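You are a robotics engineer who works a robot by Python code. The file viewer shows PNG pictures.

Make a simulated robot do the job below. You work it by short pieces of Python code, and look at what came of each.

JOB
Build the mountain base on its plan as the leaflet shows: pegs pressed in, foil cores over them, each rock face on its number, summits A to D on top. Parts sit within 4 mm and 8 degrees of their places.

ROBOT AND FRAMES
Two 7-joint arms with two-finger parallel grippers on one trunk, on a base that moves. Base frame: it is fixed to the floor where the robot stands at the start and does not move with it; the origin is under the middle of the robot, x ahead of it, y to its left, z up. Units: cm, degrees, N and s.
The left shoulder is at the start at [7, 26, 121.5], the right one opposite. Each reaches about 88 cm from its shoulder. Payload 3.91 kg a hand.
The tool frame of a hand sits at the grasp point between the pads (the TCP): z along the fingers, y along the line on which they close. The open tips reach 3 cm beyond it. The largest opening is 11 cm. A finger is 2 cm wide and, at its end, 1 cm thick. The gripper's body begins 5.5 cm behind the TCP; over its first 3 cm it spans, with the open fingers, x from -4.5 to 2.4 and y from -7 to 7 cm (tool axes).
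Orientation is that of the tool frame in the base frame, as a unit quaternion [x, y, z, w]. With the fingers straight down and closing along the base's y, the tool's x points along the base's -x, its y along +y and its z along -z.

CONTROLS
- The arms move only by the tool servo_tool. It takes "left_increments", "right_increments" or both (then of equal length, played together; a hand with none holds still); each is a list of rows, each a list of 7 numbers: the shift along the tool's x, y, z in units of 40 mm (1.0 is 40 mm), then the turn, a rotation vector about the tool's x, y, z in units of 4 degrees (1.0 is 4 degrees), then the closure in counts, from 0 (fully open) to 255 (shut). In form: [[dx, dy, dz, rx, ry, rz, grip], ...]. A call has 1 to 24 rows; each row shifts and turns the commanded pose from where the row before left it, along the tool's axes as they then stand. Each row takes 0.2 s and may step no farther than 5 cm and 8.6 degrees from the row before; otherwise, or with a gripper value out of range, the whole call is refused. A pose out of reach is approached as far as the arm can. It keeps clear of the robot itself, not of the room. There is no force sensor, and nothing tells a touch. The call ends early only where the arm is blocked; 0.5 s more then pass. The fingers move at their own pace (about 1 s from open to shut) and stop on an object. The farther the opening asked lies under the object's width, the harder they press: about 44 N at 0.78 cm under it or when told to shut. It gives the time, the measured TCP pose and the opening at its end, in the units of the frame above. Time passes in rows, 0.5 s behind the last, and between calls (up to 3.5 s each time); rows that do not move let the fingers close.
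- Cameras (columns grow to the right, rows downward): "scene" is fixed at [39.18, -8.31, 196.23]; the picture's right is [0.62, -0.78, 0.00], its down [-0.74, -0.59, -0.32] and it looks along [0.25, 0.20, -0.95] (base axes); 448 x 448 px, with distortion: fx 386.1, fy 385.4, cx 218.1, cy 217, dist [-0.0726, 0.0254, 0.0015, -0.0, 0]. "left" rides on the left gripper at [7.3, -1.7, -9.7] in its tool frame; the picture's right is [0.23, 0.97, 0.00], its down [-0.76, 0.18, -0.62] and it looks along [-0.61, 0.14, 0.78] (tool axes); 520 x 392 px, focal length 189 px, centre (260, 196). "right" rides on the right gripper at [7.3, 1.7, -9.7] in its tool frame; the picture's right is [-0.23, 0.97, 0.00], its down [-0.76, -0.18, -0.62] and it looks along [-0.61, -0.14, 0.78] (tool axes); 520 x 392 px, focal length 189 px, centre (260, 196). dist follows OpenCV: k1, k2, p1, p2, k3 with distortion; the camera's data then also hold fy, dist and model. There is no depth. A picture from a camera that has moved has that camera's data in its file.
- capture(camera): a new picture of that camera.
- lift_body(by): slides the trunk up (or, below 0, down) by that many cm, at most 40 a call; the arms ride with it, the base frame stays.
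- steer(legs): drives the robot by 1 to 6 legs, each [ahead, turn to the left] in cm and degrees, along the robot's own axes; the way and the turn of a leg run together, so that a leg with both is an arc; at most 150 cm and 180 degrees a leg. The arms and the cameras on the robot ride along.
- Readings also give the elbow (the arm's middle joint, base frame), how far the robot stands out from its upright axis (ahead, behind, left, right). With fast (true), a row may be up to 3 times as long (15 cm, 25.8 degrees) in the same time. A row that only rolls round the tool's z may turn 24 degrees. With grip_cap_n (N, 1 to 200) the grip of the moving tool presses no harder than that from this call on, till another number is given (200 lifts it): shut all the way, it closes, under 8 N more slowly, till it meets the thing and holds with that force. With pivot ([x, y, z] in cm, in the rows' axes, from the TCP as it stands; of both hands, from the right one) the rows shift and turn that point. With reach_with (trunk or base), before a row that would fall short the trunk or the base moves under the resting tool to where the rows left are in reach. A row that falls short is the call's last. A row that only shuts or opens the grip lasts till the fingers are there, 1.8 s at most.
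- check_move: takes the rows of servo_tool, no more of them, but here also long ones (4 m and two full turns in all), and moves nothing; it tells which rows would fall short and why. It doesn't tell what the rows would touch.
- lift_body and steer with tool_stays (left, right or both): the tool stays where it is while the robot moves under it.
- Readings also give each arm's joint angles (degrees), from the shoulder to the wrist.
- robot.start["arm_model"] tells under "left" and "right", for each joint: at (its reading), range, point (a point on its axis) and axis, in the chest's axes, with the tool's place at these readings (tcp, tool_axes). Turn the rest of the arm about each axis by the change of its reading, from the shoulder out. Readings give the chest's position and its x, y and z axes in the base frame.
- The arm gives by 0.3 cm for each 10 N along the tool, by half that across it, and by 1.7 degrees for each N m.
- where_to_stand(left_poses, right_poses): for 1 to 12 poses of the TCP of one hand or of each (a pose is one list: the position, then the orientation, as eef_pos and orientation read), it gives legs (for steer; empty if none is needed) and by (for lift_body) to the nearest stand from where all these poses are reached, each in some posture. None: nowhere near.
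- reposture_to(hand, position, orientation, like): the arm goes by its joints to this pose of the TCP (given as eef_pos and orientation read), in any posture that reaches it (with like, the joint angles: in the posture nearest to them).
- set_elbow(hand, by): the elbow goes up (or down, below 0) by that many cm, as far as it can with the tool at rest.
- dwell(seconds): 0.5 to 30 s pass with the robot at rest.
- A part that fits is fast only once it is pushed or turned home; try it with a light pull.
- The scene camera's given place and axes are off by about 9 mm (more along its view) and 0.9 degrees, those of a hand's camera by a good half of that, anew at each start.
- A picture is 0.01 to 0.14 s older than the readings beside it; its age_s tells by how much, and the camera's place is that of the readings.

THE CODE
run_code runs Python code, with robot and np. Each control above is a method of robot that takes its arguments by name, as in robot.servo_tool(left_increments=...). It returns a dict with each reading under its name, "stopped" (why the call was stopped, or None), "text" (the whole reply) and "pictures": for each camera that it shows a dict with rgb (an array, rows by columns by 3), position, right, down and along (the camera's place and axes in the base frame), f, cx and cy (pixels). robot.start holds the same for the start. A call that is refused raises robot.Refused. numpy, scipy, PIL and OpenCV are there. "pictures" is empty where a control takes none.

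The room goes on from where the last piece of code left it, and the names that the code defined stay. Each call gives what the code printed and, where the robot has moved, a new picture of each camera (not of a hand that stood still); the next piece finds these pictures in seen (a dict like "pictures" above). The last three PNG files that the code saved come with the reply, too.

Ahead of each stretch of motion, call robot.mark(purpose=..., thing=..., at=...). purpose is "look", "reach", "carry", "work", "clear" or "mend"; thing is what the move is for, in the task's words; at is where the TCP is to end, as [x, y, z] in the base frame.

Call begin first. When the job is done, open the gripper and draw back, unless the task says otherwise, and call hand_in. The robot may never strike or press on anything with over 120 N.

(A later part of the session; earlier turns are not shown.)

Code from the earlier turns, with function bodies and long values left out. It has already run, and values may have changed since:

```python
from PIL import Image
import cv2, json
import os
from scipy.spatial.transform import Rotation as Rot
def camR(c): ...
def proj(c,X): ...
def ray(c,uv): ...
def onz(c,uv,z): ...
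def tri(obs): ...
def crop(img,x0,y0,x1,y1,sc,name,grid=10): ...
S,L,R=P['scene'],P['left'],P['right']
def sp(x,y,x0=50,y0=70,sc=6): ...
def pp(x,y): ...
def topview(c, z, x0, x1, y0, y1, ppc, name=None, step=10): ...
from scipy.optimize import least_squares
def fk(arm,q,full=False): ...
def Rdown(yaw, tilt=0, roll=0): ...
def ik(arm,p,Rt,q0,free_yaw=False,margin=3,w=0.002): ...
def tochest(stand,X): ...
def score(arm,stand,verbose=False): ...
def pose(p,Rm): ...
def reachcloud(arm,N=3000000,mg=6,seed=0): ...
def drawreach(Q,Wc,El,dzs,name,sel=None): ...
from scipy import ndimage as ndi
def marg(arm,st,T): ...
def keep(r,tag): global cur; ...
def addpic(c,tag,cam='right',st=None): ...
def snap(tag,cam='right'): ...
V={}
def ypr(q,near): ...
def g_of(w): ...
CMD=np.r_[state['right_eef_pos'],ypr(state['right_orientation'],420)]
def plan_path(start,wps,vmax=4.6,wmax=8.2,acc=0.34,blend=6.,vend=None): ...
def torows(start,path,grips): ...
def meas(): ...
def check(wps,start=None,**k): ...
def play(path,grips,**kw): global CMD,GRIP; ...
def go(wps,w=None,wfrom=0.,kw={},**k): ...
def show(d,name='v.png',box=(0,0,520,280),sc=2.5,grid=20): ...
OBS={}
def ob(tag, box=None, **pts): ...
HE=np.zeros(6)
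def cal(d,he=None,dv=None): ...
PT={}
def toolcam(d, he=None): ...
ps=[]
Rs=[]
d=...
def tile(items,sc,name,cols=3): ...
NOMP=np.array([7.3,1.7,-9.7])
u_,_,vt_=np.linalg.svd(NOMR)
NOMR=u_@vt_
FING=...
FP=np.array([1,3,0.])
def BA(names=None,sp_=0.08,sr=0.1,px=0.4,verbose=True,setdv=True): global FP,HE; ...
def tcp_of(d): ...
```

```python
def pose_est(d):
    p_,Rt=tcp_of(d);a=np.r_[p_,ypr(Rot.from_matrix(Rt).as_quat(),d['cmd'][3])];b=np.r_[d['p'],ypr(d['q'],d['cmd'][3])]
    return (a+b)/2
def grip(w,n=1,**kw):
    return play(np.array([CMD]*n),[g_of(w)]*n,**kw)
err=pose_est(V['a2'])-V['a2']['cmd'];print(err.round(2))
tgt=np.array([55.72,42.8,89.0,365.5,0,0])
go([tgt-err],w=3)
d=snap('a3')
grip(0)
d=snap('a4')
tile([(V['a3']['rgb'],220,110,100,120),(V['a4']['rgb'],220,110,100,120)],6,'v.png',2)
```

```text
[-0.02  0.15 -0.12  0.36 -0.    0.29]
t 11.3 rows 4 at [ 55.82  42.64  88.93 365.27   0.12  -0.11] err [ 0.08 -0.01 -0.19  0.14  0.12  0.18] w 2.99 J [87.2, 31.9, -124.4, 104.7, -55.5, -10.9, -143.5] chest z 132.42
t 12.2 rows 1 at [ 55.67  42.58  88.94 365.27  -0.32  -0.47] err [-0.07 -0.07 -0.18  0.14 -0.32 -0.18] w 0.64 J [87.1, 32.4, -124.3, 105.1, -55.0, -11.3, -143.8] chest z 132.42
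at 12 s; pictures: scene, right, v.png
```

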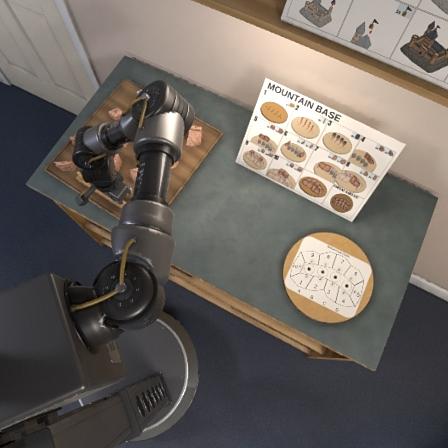

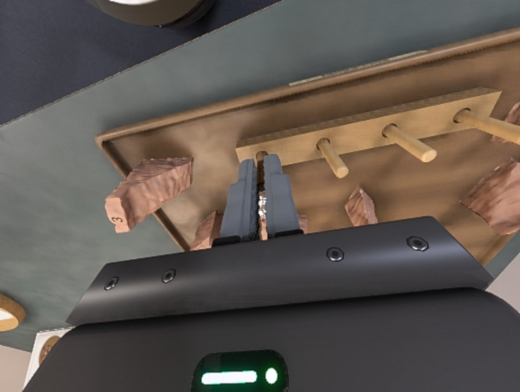

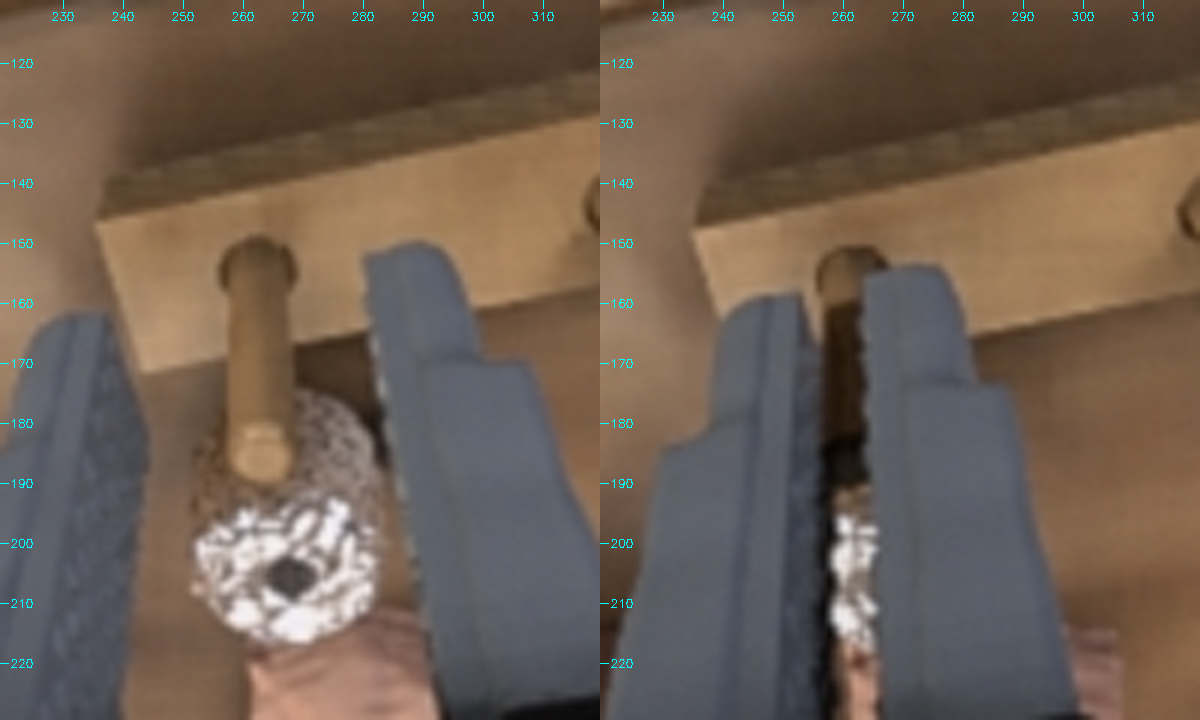

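```python
ob('a3',(220,110,6),p1=(261,453),h1=(258,274),k1=(291,578),rk1=(95,221),rk2=(145,375))
BL,BR=onz(S,[(235,162),(352,221.5)],82)
e=(BR-BL)/np.linalg.norm(BR-BL)
def ontop(uv,B):
    d_=ray(S,uv)[0];return S['position']+d_*((B-S['position'])@e)/(d_@e)
TLc,TRc=ontop((265,78),BL),ontop((405.5,144),BR);print(BL,BR,TLc,TRc)
MASK=np.ones((392,520),np.uint8)
cv2.fillPoly(MASK,[np.array([(0,392),(68,322),(105,262),(212,243),(242,158),(280,152),(302,230),(432,214),(494,280),(520,300),(520,392)])],0)
def cam_at(x):
    t=toolcam(None);Rt=Rdown(*x[3:]);Rc=camR(t)@Rt.T
    return dict(position=np.array(x[:3])+Rt@t['position'],right=Rc[0],down=Rc[1],along=Rc[2],f=188.9,cx=259.5,cy=195.5)
a,b=np.meshgrid(np.linspace(.03,.97,12),np.linspace(.03,.85,9));a=a.ravel()[:,None];b=b.ravel()[:,None]
GP=BL+(BR-BL)*a+(TLc-BL)*b;e2=(TLc-BL)/np.linalg.norm(TLc-BL)
rng=np.random.default_rng(0);res=[]
for i in range(30000):
    x=rng.uniform([62,-12,98,250,-20,-25],[80,25,110,370,25,25]);c=cam_at(x)
    if np.hypot(x[4],x[5])>25: continue
    uv=proj(c,GP);ok=((GP-c['position'])@c['along']>1)&(uv[:,0]>0)&(uv[:,0]<519)&(uv[:,1]>0)&(uv[:,1]<391)
    ok[ok]=MASK[uv[ok,1].astype(int),uv[ok,0].astype(int)]>0
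    s1=np.linalg.norm(proj(c,GP+e*.1)-uv,axis=1)*10;s2=np.linalg.norm(proj(c,GP+e2*.1)-uv,axis=1)*10
    res.append(((np.minimum(np.sqrt(s1*s2),9)*ok).mean(),ok.mean(),*x))
res=np.array(res);print(res[np.argsort(-res[:,0])[:8]].round(1))
```

```text
[88.16777398 23.52944292 82.        ] [ 94.71243412 -17.87846913  82.        ] [103.3882966   25.93509784 107.51624346] [109.54548493 -15.53405542 107.89737384]
[[  5.6   0.9  79.7   9.6 105.  262.9  -7.4 -23.9]
 [  5.5   0.9  78.7  13.3 109.8 252.2 -15.5 -14.7]
 [  5.4   0.9  80.   17.1 106.3 255.7  -1.9 -17.6]
 [  5.4   0.9  75.   15.5 108.4 265.9  -9.8 -18. ]
 [  5.4   0.9  71.6  14.6 108.4 263.  -10.5 -19.9]
 [  5.4   0.9  78.   14.  109.7 254.5  -8.1 -17.9]
 [  5.4   0.8  74.5   4.7 109.7 275.4 -13.8 -15.1]
 [  5.3   0.9  74.   19.7 108.3 255.9  -2.  -19.4]]
at 12 s; pictures: none, as the robot has not moved
```

```python
robot.mark(purpose='carry',thing='peg',at=[74,-15.5,89])
wp=[[CMD[0],CMD[1],96.5,CMD[3],CMD[4],CMD[5]],[62,34,101,340,0,-3],[74,10,104,275,-8,-18]]
print(check(wp,blend=[3,10]))
go(wp,blend=[3,10])
d=snap('b1')
crop(np.rot90(d['rgb'][:,:260],1).copy(),0,0,392,260,3.4,'v.png',0)
```

```text
every row is in reach
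t 18.0 rows 16 at [ 74.03  10.03 104.07 274.97  -7.92 -18.13] err [ 0.03  0.03  0.07 -0.03  0.08 -0.13] w 0.64 J [94.8, 108.8, -103.1, 135.2, -74.5, -24.0, -98.7] chest z 133.43
at 18 s; pictures: scene, right, v.png
```

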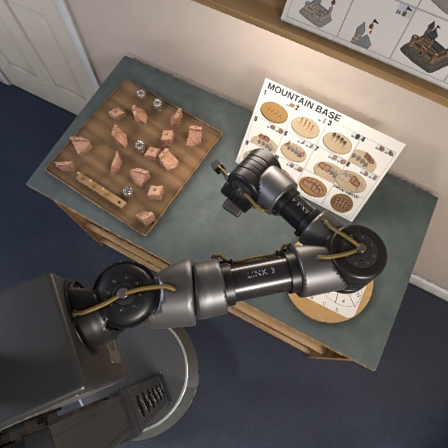

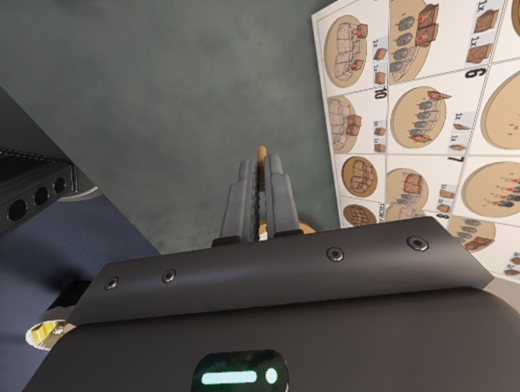

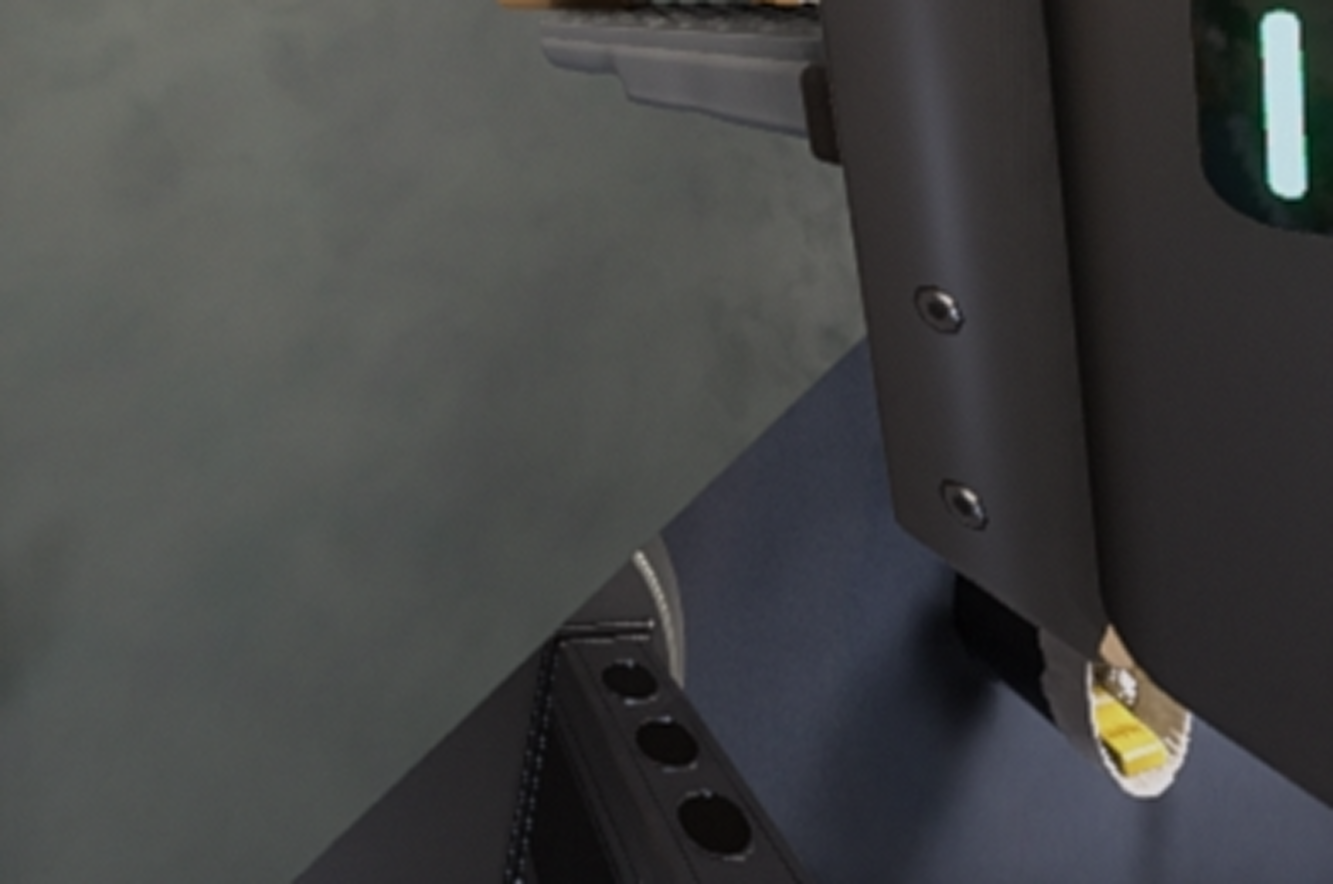

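```python
def rect(c,O,ex,ey,w_,h_,ppc):
    a,b=np.meshgrid(np.arange(0,w_,1/ppc),np.arange(h_,0,-1/ppc))
    W=O+a.reshape(-1,1)*ex+b.reshape(-1,1)*ey;uv=proj(c,W).astype(np.float32)
    return cv2.remap(c['rgb'],uv[:,0].reshape(a.shape),uv[:,1].reshape(a.shape),cv2.INTER_LANCZOS4)
Image.fromarray(rect(cal(V['b1']),BL-e*2-e2*2,e,e2,46,30,30)).save('v.png')
Image.fromarray(rect(S,BL-e*2-e2*2,e,e2,46,33,30)).save('v2.png')
show(V['b1'],'v3.png',(235,130,295,200),12,10)
```

```text
at 18 s; pictures: v.png, v2.png, v3.png
```

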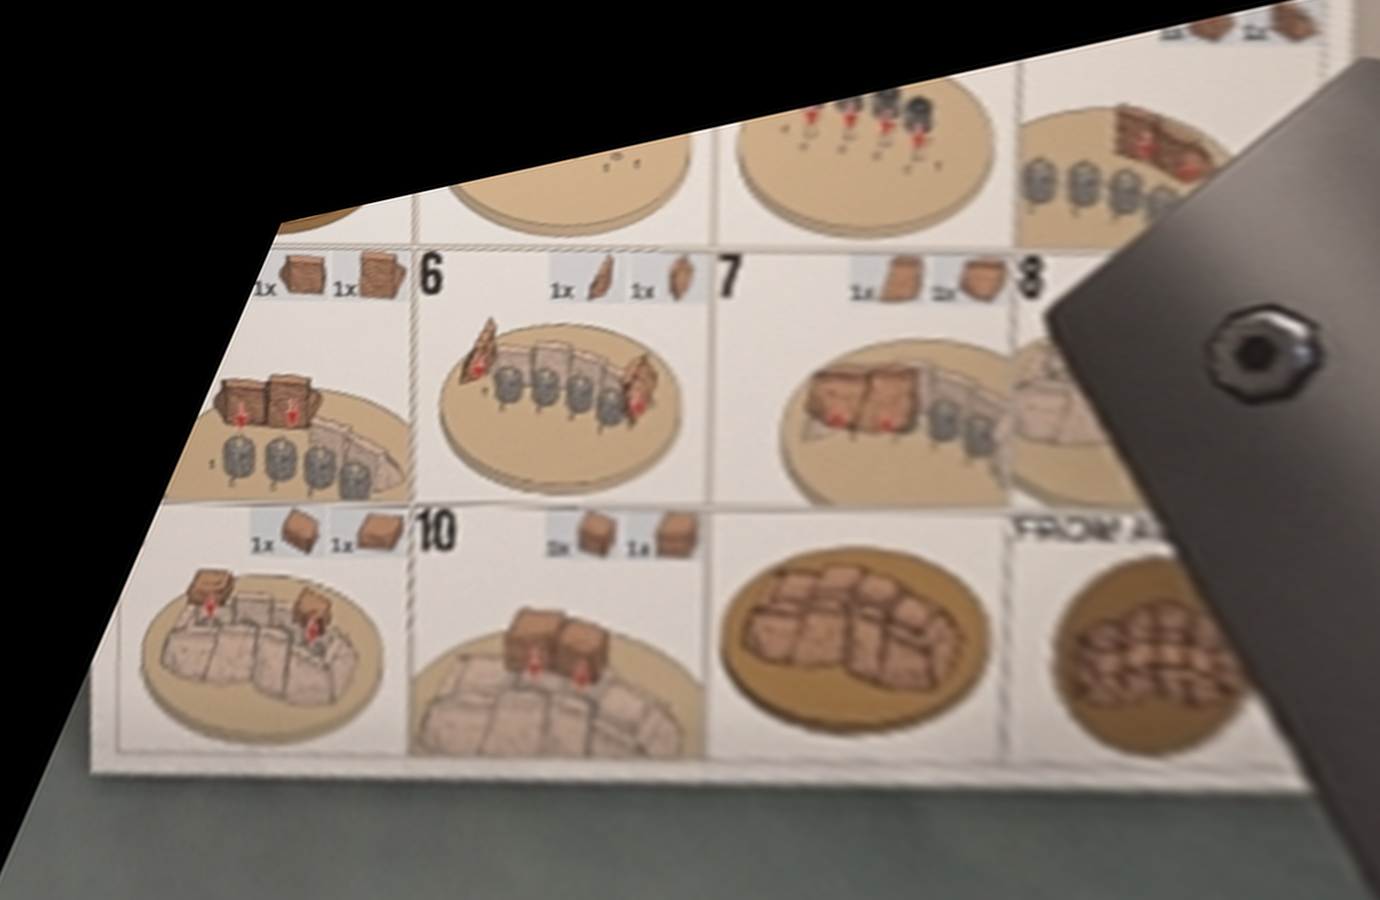

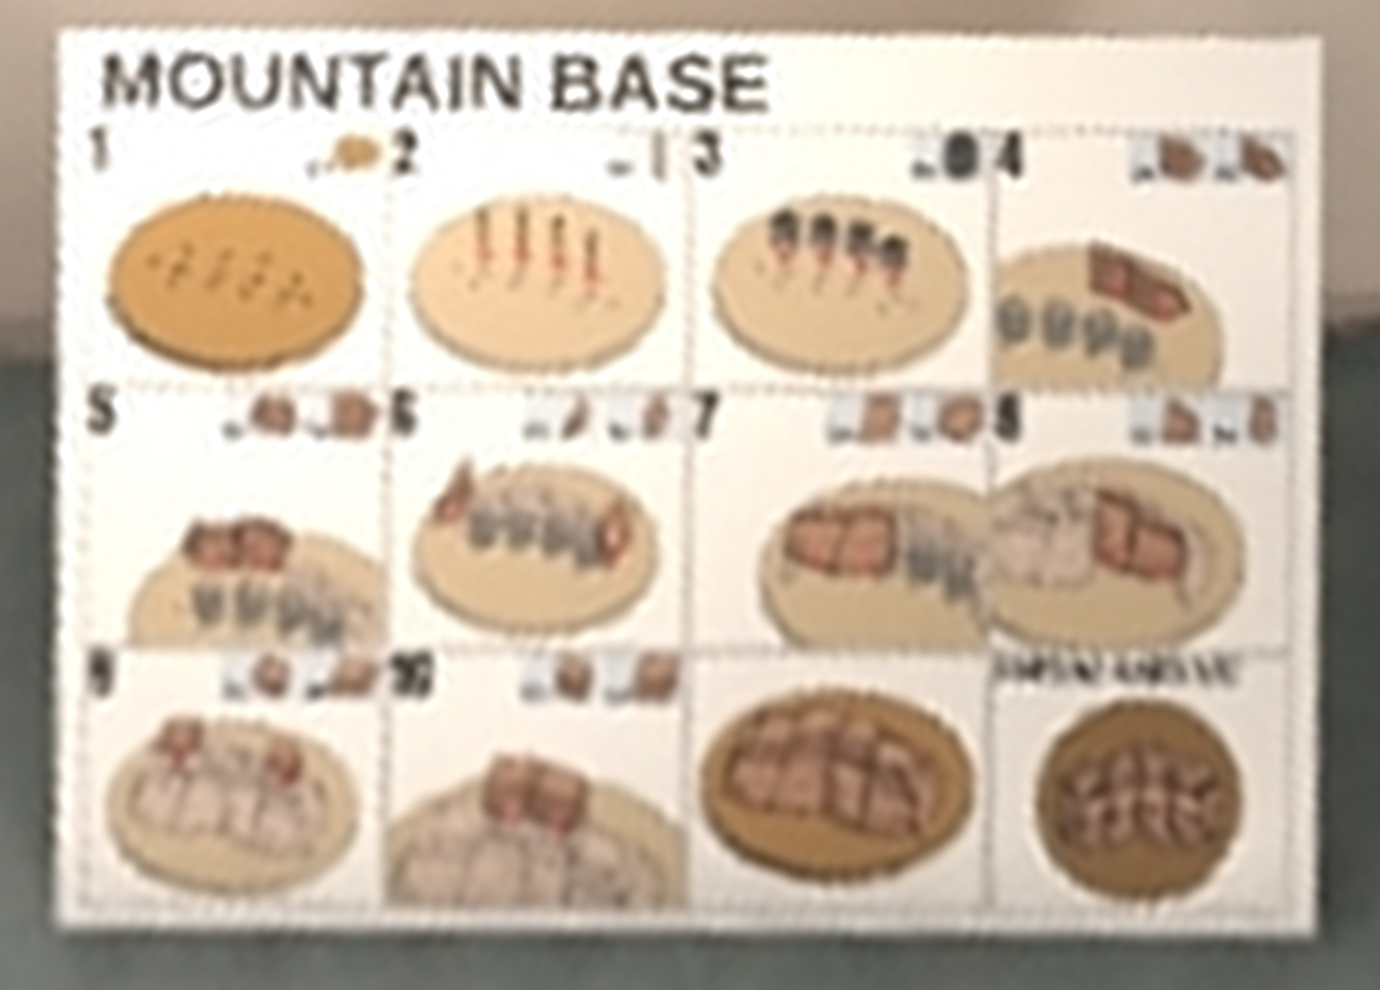

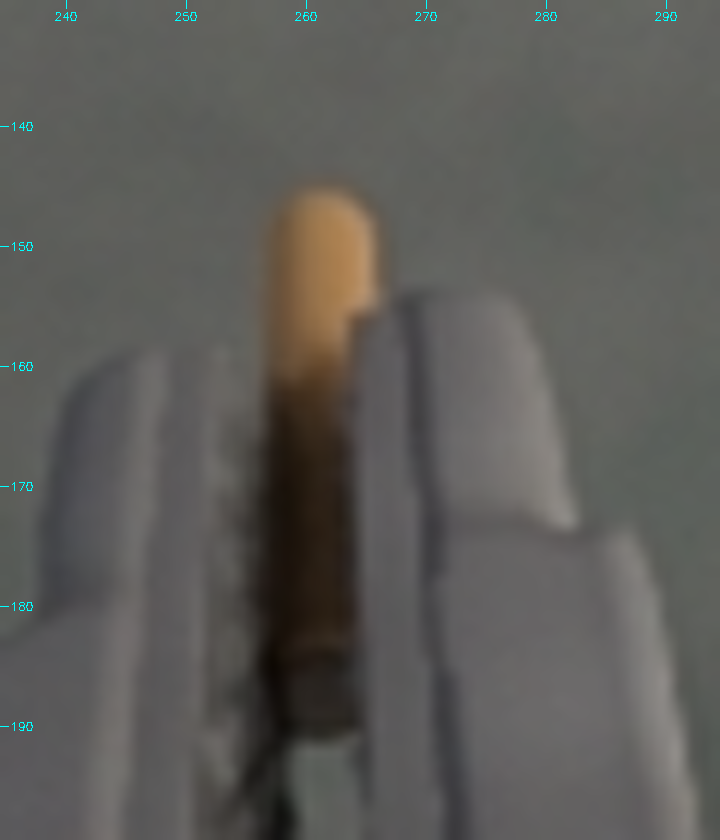

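```python
tc=toolcam(None)
for z in(5.5,6,6.5,7): print(z,onz(tc,(261.3,149.3),z).round(2),proj(tc,[[.4,0,z],[0,0,z]]).round(1).tolist())
print(onz(tc,(261.3,187),.5).round(2))
wp=[[75,-15.5,99,235,0,0]]
print(check(wp))
go(wp)
d=snap('b2')
show(d,'v.png',(130,30,400,240),5,10)
```

```text
5.5 [[0.24 0.09 5.5 ]] [[259.9, 147.8], [260.9, 152.0]]
6 [[0.01 0.04 6.  ]] [[259.9, 145.3], [260.9, 149.5]]
6.5 [[-0.22 -0.01  6.5 ]] [[259.9, 142.9], [260.9, 147.0]]
7 [[-0.46 -0.06  7.  ]] [[259.9, 140.6], [260.8, 144.7]]
[[-0.05 -0.01  0.5 ]]
every row is in reach
t 20.2 rows 9 at [ 75.19 -15.54  98.98 235.03  -0.05   0.1 ] err [ 0.19 -0.04 -0.02  0.03 -0.05  0.1 ] w 0.64 J [82.7, 127.9, -105.2, 101.5, -68.5, 0.4, -110.3] chest z 132.46
at 20 s; pictures: scene, right, v.png
```

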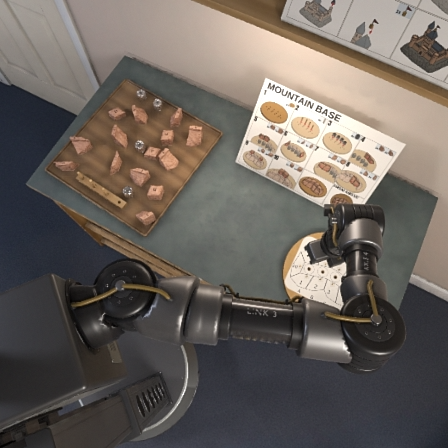

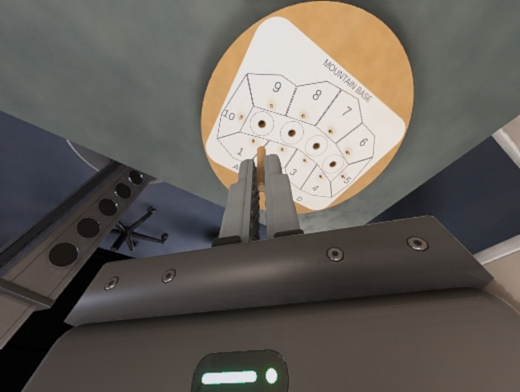

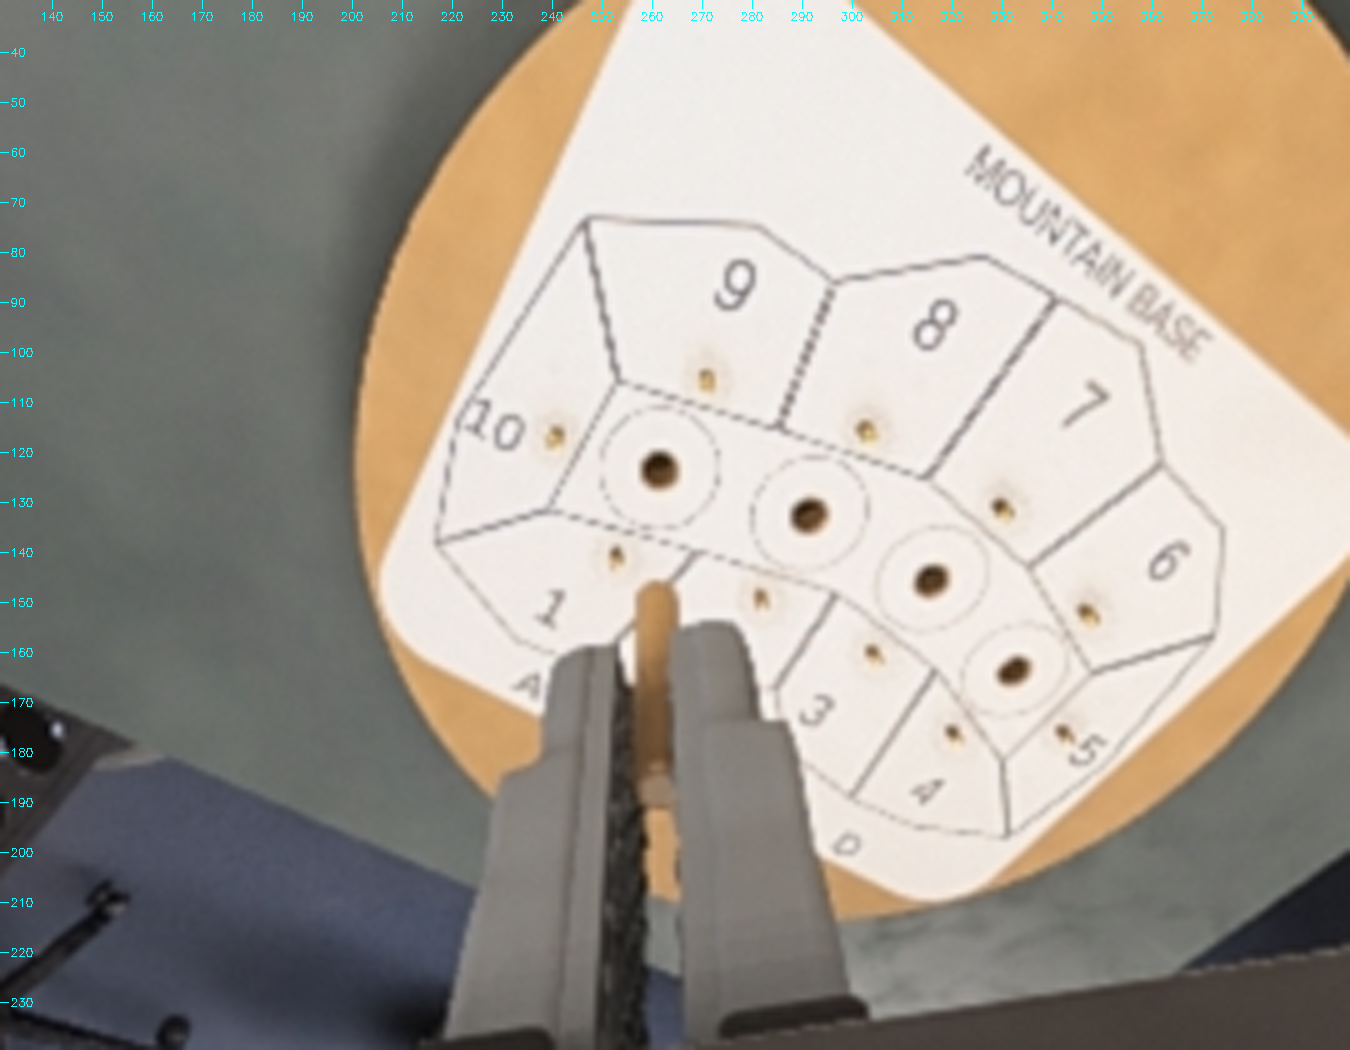

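```python
ob('b2',(130,30,5),HA=(659,470),HB=(809,515),HC=(932,581),HD=(1013,670))
ob('r0',HA=(238.8,237),HB=(230.3,241.6))
BA(verbose=False);print(PT['HA'],PT['HB'])
for z in (82.5,83,83.5): print(z,onz(cal(V['b2']),[OBS[n]['b2'] for n in('HA','HB','HC','HD')],z).round(2).tolist())
print(pose_est(V['b2'])-V['b2']['cmd'])
```

```text
HE [-0.14  0.03  0.27 -0.33  0.1  -0.06] sd [0.04 0.09 0.14 0.16 0.12 0.12] finger [0.92 2.92 0.11] cam in tool [ 7.14  1.52 -9.51]
[ 74.5834725  -15.92936545  83.92760674] [ 76.36056043 -19.64236547  83.92256346]
82.5 [[74.25, -16.25, 82.5], [76.13, -20.17, 82.5], [77.22, -24.28, 82.5], [77.1, -28.5, 82.5]]
83 [[74.37, -16.14, 83.0], [76.21, -19.99, 83.0], [77.28, -24.01, 83.0], [77.16, -28.16, 83.0]]
83.5 [[74.48, -16.03, 83.5], [76.29, -19.8, 83.5], [77.34, -23.75, 83.5], [77.22, -27.81, 83.5]]
[ 0.08953504  0.01558083 -0.05563812  0.01192806 -0.10184057  0.03979064]
at 20 s; pictures: none, as the robot has not moved
```

```python
go([[74.55,-15.95,92.2,205,0,0]])
d=snap('b3')
show(d,'v.png',(170,60,440,240),5,10)
```

```text
t 22.0 rows 7 at [ 74.62 -16.09  92.13 204.82  -0.09  -0.14] err [ 0.07 -0.14 -0.07 -0.18 -0.09 -0.14] w 0.64 J [94.7, 127.4, -119.5, 95.8, -64.7, -5.5, -85.3] chest z 132.44
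at 22 s; pictures: scene, right, v.png
```

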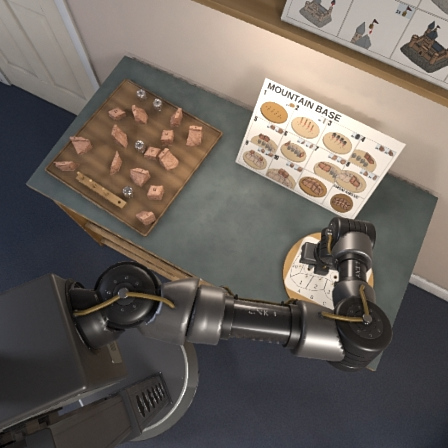

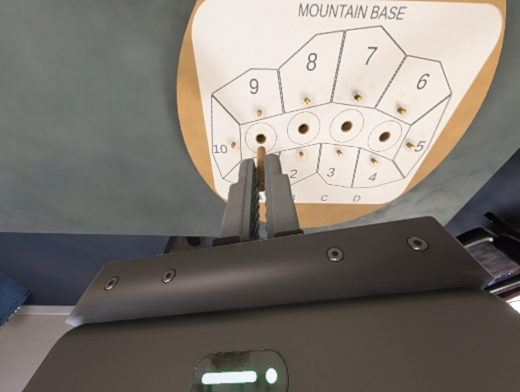

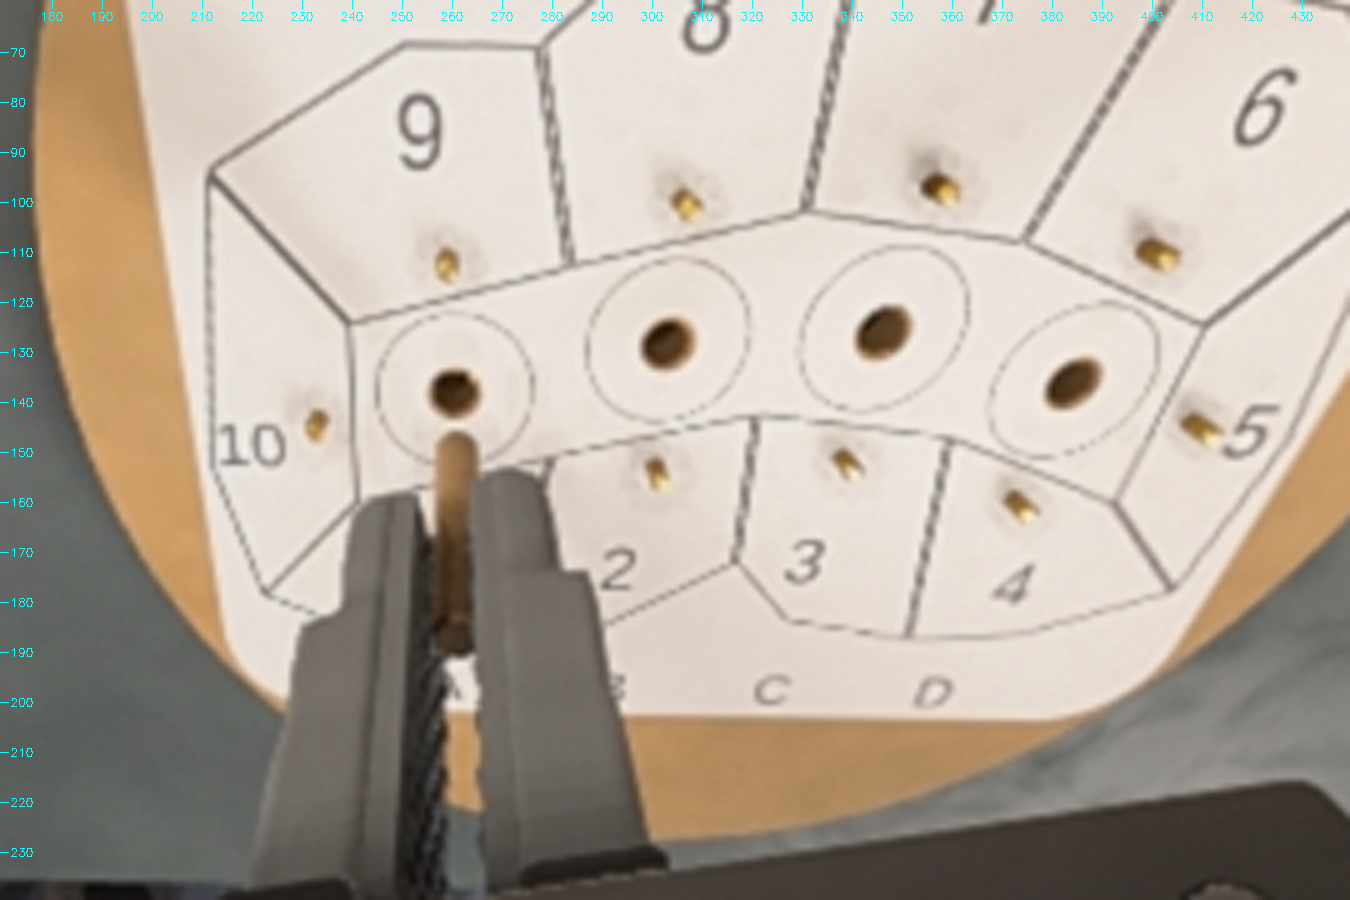

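```python
ob('b2',(130,30,5),I0=(549,511),I2=(835,594),I3=(936,669),I4=(1002,758),I5=(1093,673),I6=(1029,567),I7=(927,478),I8=(779,427),I9=(618,381),
   O0=(436,544),O2=(774,688),O3=(851,797),O4=(1007,837),O5=(1214,635),O6=(1161,464),O7=(1057,298),O8=(836,282),O9=(586,216),M9=(757,226))
ob('b3',(170,60,5),I0=(358,499),I2=(756,417),I3=(950,438),I4=(1115,503),I5=(1205,325),I6=(1025,241),I7=(805,210),I8=(570,266),I9=(350,323),
   O0=(263,594),O2=(735,563),O3=(910,637),O4=(1174,590),O8=(540,47),O9=(210,172),M9=(403,44))
def blob(d,uv,r=7,dark=True):
    g=d['rgb'].astype(float)[...,2];uv=np.array(uv,float)
    for _ in range(3):
        x0,y0=int(round(uv[0])),int(round(uv[1]));Y,X=np.mgrid[y0-r:y0+r+1,x0-r:x0+r+1];p=g[Y,X]
        ins=np.hypot(X-uv[0],Y-uv[1])<=r;bg=np.percentile(p[ins],85);lo=np.percentile(p[ins],8)
        w_=np.clip((bg-p)/(bg-lo)*1.5-.25,0,1)*ins
        uv=np.array([(w_*X).sum(),(w_*Y).sum()])/w_.sum()
    return uv
ob('b3',(170,60,5),HA=(455,393),HB=(668,344),HC=(884,333),HD=(1074,384))
for t in('b2','b3'):
    for n in('HA','HB','HC','HD'):
        u=blob(V[t],OBS[n][t],7 if n=='HA' else 8);print(t,n,(u-OBS[n][t]).round(2));OBS[n][t]=u
import re
def onplan(n): return bool(re.match(r'^([IOM]\d+|H[A-D])$',n))
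ZP=83.9
def BA(names=None,sp_=0.08,sr=0.1,px=0.4,verbose=True,setdv=True):
    global HE,FP,ZP
    names=[n for n in (names or OBS) if len(OBS[n])>=2]
    tags=sorted({t for n in names for t in OBS[n]})
    X0=np.array([tri([(cal(V[t]),uv) for t,uv in OBS[n].items()])[0] for n in names])
    idx={t:[i for i,n in enumerate(names) if t in OBS[n]] for t in tags}
    UV={t:np.array([OBS[names[i]][t] for i in idx[t]]) for t in tags}
    nt=len(tags);FU=np.array([f[3] for f in FING]);FW=np.array([f[:3] for f in FING]);pl=np.array([onplan(n) for n in names])
    def f(x):
        he=x[:6];fp=x[6:9];dv=x[9:9+6*nt].reshape(-1,6);X=x[9+6*nt:].reshape(-1,3)
        res=[he/np.array([.35,.35,.35,.4,.4,.4]),(dv/np.array([sp_]*3+[sr]*3)).ravel(),(fp-[1,3,0])/[.15,.15,.1]]
        F=np.c_[FW[:,1]*fp[0],FW[:,2]*(FW[:,0]+fp[2])/2,np.full(len(FW),fp[1])]
        res.append(((proj(toolcam(None,he),F)-FU)/.6).ravel())
        res.append((X[pl,2]-X[pl,2].mean())/.01)
        for k,t in enumerate(tags): res.append(((proj(cal(V[t],he,dv[k]),X[idx[t]])-UV[t])/px).ravel())
        return np.concatenate(res)
    X0[pl,2]=ZP
    s=least_squares(f,np.r_[HE,FP,np.zeros(6*nt),X0.ravel()],loss='soft_l1',f_scale=2.)
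    HE=s.x[:6];FP=s.x[6:9];C=np.linalg.inv(s.jac.T@s.jac);sd=np.sqrt(np.diag(C))
    dv=s.x[9:9+6*nt].reshape(-1,6);X=s.x[9+6*nt:].reshape(-1,3);ZP=X[pl,2].mean()
    print('HE',HE.round(2),'sd',sd[:6].round(2),'finger',FP.round(2),'cam in tool',toolcam(None)['position'].round(2),'ZP',round(ZP,2))
    for k,t in enumerate(tags):
        if setdv: V[t]['dv']=dv[k]
        e=proj(cal(V[t],HE,dv[k]),X[idx[t]])-UV[t]
        if verbose: print(t,'dv',dv[k].round(2),'rms',np.sqrt((e**2).mean()).round(2),[(names[i],x.round(1)) for i,x in zip(idx[t],e) if abs(x).max()>1])
    for i,n in enumerate(names):
        PT[n]=X[i]
        if verbose and (verbose==2 or n[0] in 'Hpk'): print(n,X[i].round(2),sd[9+6*nt+3*i:12+6*nt+3*i].round(2))
BA()
def intool(d,X):
    p_,Rt=tcp_of(d);return (np.array(X)-p_)@Rt
print('hole A in tool',intool(V['b3'],PT['HA']).round(2), 'tcp',tcp_of(V['b3'])[0].round(2),ypr(Rot.from_matrix(tcp_of(V['b3'])[1]).as_quat(),200).round(2))
tc=toolcam(None)
for z in(6,6.5): print(z,onz(tc,(261.3,149.3),z).round(2))
print('peg top in tool before the grip',intool(V['a3'],PT['p1']).round(2),'hole',intool(V['a3'],PT['h1']).round(2))
```

```text
b2 HA [0.13 0.07]
b2 HB [0.05 0.13]
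b2 HC [-0.07 -0.01]
b2 HD [0.29 0.3 ]
b3 HA [-0.07  0.14]
b3 HB [-0.07  0.02]
b3 HC [-0.16 -0.05]
b3 HD [-0.22 -0.05]
HE [-0.13  0.03  0.27 -0.35  0.08 -0.07] sd [0.04 0.09 0.14 0.14 0.12 0.12] finger [0.92 2.92 0.11] cam in tool [ 7.14  1.53 -9.5 ] ZP 83.96
a1 dv [-0.03 -0.09 -0.05  0.02 -0.05 -0.02] rms 0.13 []
a2 dv [-0.03  0.08  0.01  0.    0.06 -0.03] rms 0.08 []
a3 dv [ 0.06 -0.03  0.01 -0.02 -0.02  0.01] rms 0.15 []
b2 dv [-0.    0.    0.   -0.01 -0.03  0.05] rms 0.17 []
b3 dv [ 0.    0.01 -0.01  0.01  0.01 -0.06] rms 0.12 []
r0 dv [ 0.03 -0.    0.02 -0.02 -0.03  0.09] rms 0.18 []
stand1 dv [-0.04  0.02  0.01  0.    0.06  0.01] rms 0.22 []
p1 [55.69 42.81 88.43] [0.11 0.06 0.21]
p2 [55.2  47.78 88.48] [0.12 0.07 0.23]
p3 [54.78 52.77 88.42] [0.13 0.12 0.25]
p4 [54.36 57.75 88.46] [0.13 0.15 0.25]
k1 [59.93 42.75 85.79] [0.13 0.06 0.22]
k2 [74.37 50.72 85.61] [0.27 0.15 0.27]
HA [ 74.58 -15.95  83.96] [0.08 0.07 0.24]
HB [ 76.34 -19.66  83.96] [0.08 0.09 0.24]
HC [ 77.37 -23.51  83.96] [0.08 0.12 0.24]
HD [ 77.24 -27.56  83.96] [0.09 0.16 0.24]
hole A in tool [ 0.13 -0.01  8.2 ] tcp [ 74.48 -16.    92.17] [204.93   0.07  -0.11]
6 [[0.   0.04 6.  ]]
6.5 [[-0.23 -0.01  6.5 ]]
peg top in tool before the grip [-0.05  0.11  0.65] hole [0.06 0.14 4.73]
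at 22 s; pictures: none, as the robot has not moved
```

```python
def shift_tool(dx,dy):
    return Rdown(*CMD[3:])@np.array([dx,dy,0.])
s_=shift_tool(.17,-.04)
go([[CMD[0]+s_[0],CMD[1]+s_[1],CMD[2]-1.75,*CMD[3:]]])
d=snap('b4')
show(d,'v.png',(235,125,295,195),12,10)
print(intool(d,PT['HA']).round(2))
```

```text
t 22.8 rows 2 at [ 74.81 -15.92  90.37 204.82  -0.09  -0.14] err [ 0.12 -0.08 -0.08 -0.18 -0.09 -0.14] w 0.64 J [96.8, 126.4, -123.7, 93.7, -62.1, -5.9, -86.1] chest z 132.44
[-0.13  0.02  6.4 ]
at 23 s; pictures: scene, right, v.png
```

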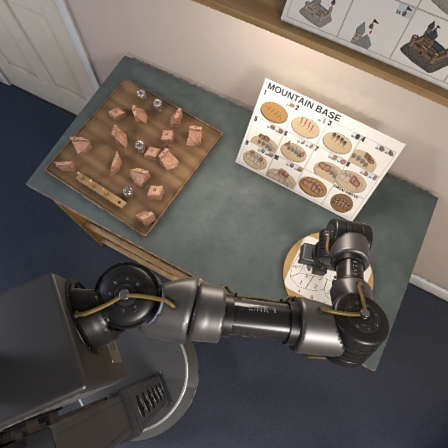

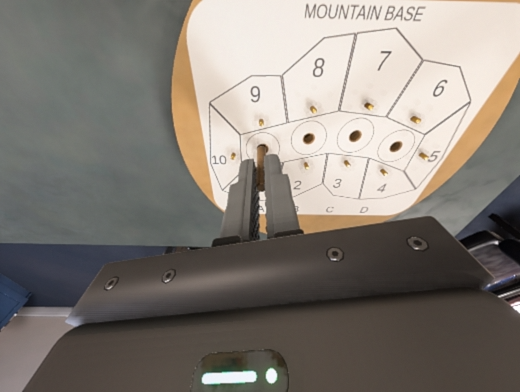

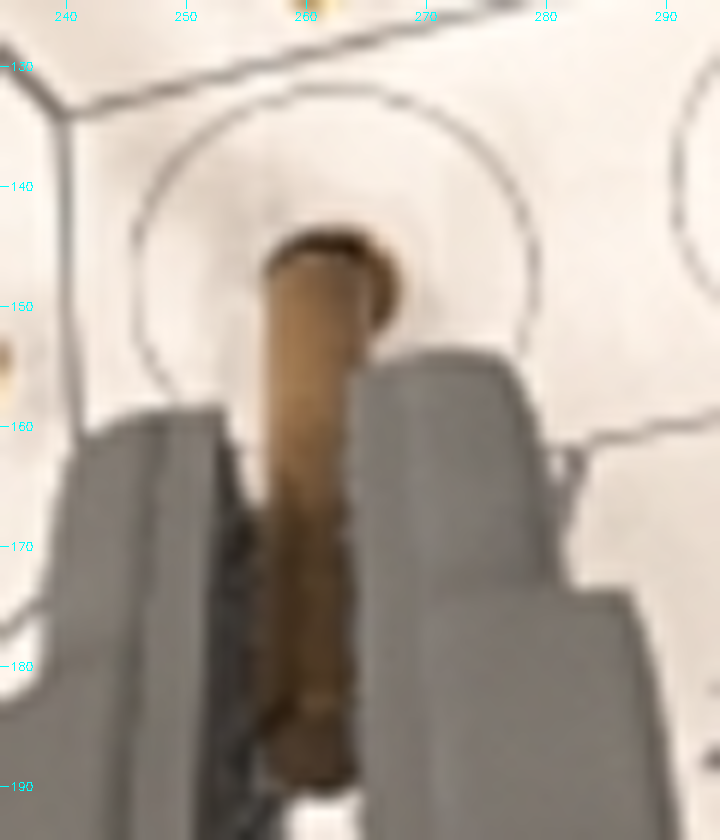

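```python
cb2,cb3=cal(V['b2']),cal(V['b3'])
def bp(c,box,uv): return onz(c,(box[0]+uv[0]/box[2]-.5,box[1]+uv[1]/box[2]-.5),ZP)[0]
PL={n:PT[n][:2].copy() for n in PT if onplan(n)}
for n,uv in dict(M1=(516,640),M4=(915,826),M6=(1224,529),M7=(1141,345),M8=(985,257),M10=(458,415),I1=(700,553),M5=(1110,758)).items(): PL[n]=bp(cb2,(130,30,5),uv)[:2]
PL['M3']=bp(cb3,(170,60,5),(788,619))[:2]
# O1 and M2 from the scene picture, placed by an affine fit on the known corners
sc_={'O0':(137,494),'O2':(440,605),'O3':(545,727),'O4':(726,762),'O5':(800,526),'O6':(686,392),'O7':(556,290),'O8':(408,294),'O9':(234,268),'HA':(306,424),'HB':(429,450),'HC':(543,497),'HD':(646,574)}
A_=onz(S,[pp(*v) for v in sc_.values()],ZP)[:,:2];B_=np.array([PL[n] for n in sc_])
Mx=np.linalg.lstsq(np.c_[A_,np.ones(len(A_))],B_,rcond=None)[0]
for n,uv in dict(O1=(278,601),M2=(350,620)).items(): PL[n]=np.r_[onz(S,pp(*uv),ZP)[0,:2],1]@Mx
def face_poly(k): return ['I%d'%(k-1),'O%d'%(k-1),'M%d'%k,'O%d'%(k%10),'I%d'%(k%10)]
SEGS=[]
for k in range(1,11):
    f_=face_poly(k);SEGS+=[(f_[0],f_[1]),(f_[1],f_[2]),(f_[2],f_[3]),(f_[4],f_[0])]
RC=1.5
def plan_samples(PL,RC,step=.22):
    out=[]
    for a,b in SEGS:
        L_=np.linalg.norm(PL[b]-PL[a]);n=max(2,int((L_-.7)/step))
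        for t in np.linspace(.35/L_,1-.35/L_,n): out.append((a,b,t))
    for h in('HA','HB','HC','HD'):
        for t in np.arange(0,2*np.pi,step/RC): out.append((h,None,t))
    return out
def samp_xyz(sm,PL,RC,z):
    Pn=np.zeros((len(sm),3));Tn=np.zeros((len(sm),3));Pn[:,2]=z
    for i,(a,b,t) in enumerate(sm):
        if b is None: Pn[i,:2]=PL[a]+RC*np.array([np.cos(t),np.sin(t)]);Tn[i,:2]=[-np.sin(t),np.cos(t)]
        else: v=PL[b]-PL[a];Pn[i,:2]=PL[a]+t*v;Tn[i,:2]=v/np.linalg.norm(v)
    return Pn,Tn
def ridges(d,c,Pn,Tn,rng_=2.0):
    img=d['rgb'].astype(np.float32);g=img.mean(2);sat=(img.max(2)-img.min(2))/(img.max(2)+1)
    uv=proj(c,Pn);tv=proj(c,Pn+Tn*.05)-uv;tv/=np.linalg.norm(tv,axis=1,keepdims=True);nv=np.c_[-tv[:,1],tv[:,0]]
    o=np.arange(-rng_-2.5,rng_+2.51,.25);a=np.array([-1,0,1.])
    X=uv[:,None,None,:]+o[None,:,None,None]*nv[:,None,None,:]+a[None,None,:,None]*tv[:,None,None,:]
    pr=ndi.map_coordinates(g,[X[...,1],X[...,0]],order=3,mode='constant').mean(2)
    ps=ndi.map_coordinates(sat,[X[...,1],X[...,0]],order=1,mode='constant',cval=1).mean(2)
    k=10;resp=np.minimum(pr[:,:-2*k],pr[:,2*k:])-pr[:,k:-k];j=resp.argmax(1)+k
    ok=np.zeros(len(uv),bool);off=np.zeros(len(uv));white=np.percentile(pr.max(1),85)
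    for i in range(len(uv)):
        w_=pr[i,j[i]-k:j[i]+k+1];bg=np.linspace(w_[0],w_[-1],len(w_));dk=np.clip(bg-w_,0,None)
        if dk.max()<10 or min(w_[0],w_[-1])<.68*white or abs(w_[0]-w_[-1])>.5*dk.max()+6 or ps[i,j[i]-k:j[i]+k+1].max()>.26: continue
        dk=np.clip(dk-.25*dk.max(),0,None);off[i]=(dk*o[j[i]-k:j[i]+k+1]).sum()/dk.sum();ok[i]=True
    ok&=(uv[:,0]>5)&(uv[:,0]<514)&(uv[:,1]>5)&(uv[:,1]<300)
    return ok,uv+nv*off[:,None],nv
def locate(d,show_=None,sp_=.12,sr=.12,quiet=False):
    sm=plan_samples(PL,RC);Pn,Tn=samp_xyz(sm,PL,RC,ZP);dv=d.get('dv',np.zeros(6)).copy()
    for rg in(3.,1.5,1.):
        ok,m,nv=ridges(d,cal(d,HE,dv),Pn,Tn,rg)
        f=lambda x:np.r_[x/np.array([sp_]*3+[sr]*3),((proj(cal(d,HE,x),Pn[ok])-m[ok])*nv[ok]).sum(1)/.5]
        s=least_squares(f,dv,loss='cauchy',f_scale=1.5);dv=s.x
    d['dv']=dv;d['rid']=([sm[i] for i in np.where(ok)[0]],m[ok],nv[ok])
    p_,Rt=tcp_of(d);x=np.r_[p_,ypr(Rot.from_matrix(Rt).as_quat(),d['cmd'][3])]
    if not quiet: print(d['tag'],'n',ok.sum(),'rms',(np.sqrt(np.median(s.fun[6:]**2))*.5).round(2),'dv',dv.round(2),'tcp',x.round(2),'-cmd',(x-d['cmd']).round(2))
    return x
for t in('b2','b3','b4'): locate(V[t])
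def refine_plan(tags):
    global RC
    names=list(PL);x0=np.r_[np.concatenate([PL[n] for n in names]),RC];cs={t:cal(V[t]) for t in tags}
    def f(x):
        pl={n:x[2*i:2*i+2] for i,n in enumerate(names)};res=[(x-x0)/.3]
        for t in tags:
            sm,m,nv=V[t]['rid'];Pn,_=samp_xyz(sm,pl,x[-1],ZP);res.append(((proj(cs[t],Pn)-m)*nv).sum(1)/.4)
        return np.concatenate(res)
    s=least_squares(f,x0,loss='cauchy',f_scale=1.5,max_nfev=15)
    for i,n in enumerate(names): PL[n]=s.x[2*i:2*i+2]
    RC=s.x[-1];print('RC',round(RC,2),'moved',np.abs(s.x-x0).max().round(2))
for it in range(2):
    refine_plan(['b2','b3','b4'])
    for t in('b2','b3','b4'): locate(V[t])
print({n:PL[n].round(2).tolist() for n in PL})
print('hole A in tool',intool(V['b4'],np.r_[PL['HA'],ZP]).round(2))
im=topview(cal(V['b4']),ZP,67,86,-34,-9,50,None,2)
for a,b in SEGS: cv2.line(im,tuple(int(v) for v in((-9-PL[a][1])*50,(86-PL[a][0])*50)),tuple(int(v) for v in((-9-PL[b][1])*50,(86-PL[b][0])*50)),(255,0,0),1)
Image.fromarray(im).save('v.png')
```

```text
Traceback (most recent call last):
  File "code27", line 9, in <module>
    A_=onz(S,[pp(*v) for v in sc_.values()],ZP)[:,:2];B_=np.array([PL[n] for n in sc_])
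                                                                   ~~^^^
KeyError: 'O5'
at 23 s; pictures: none, as the robot has not moved
```

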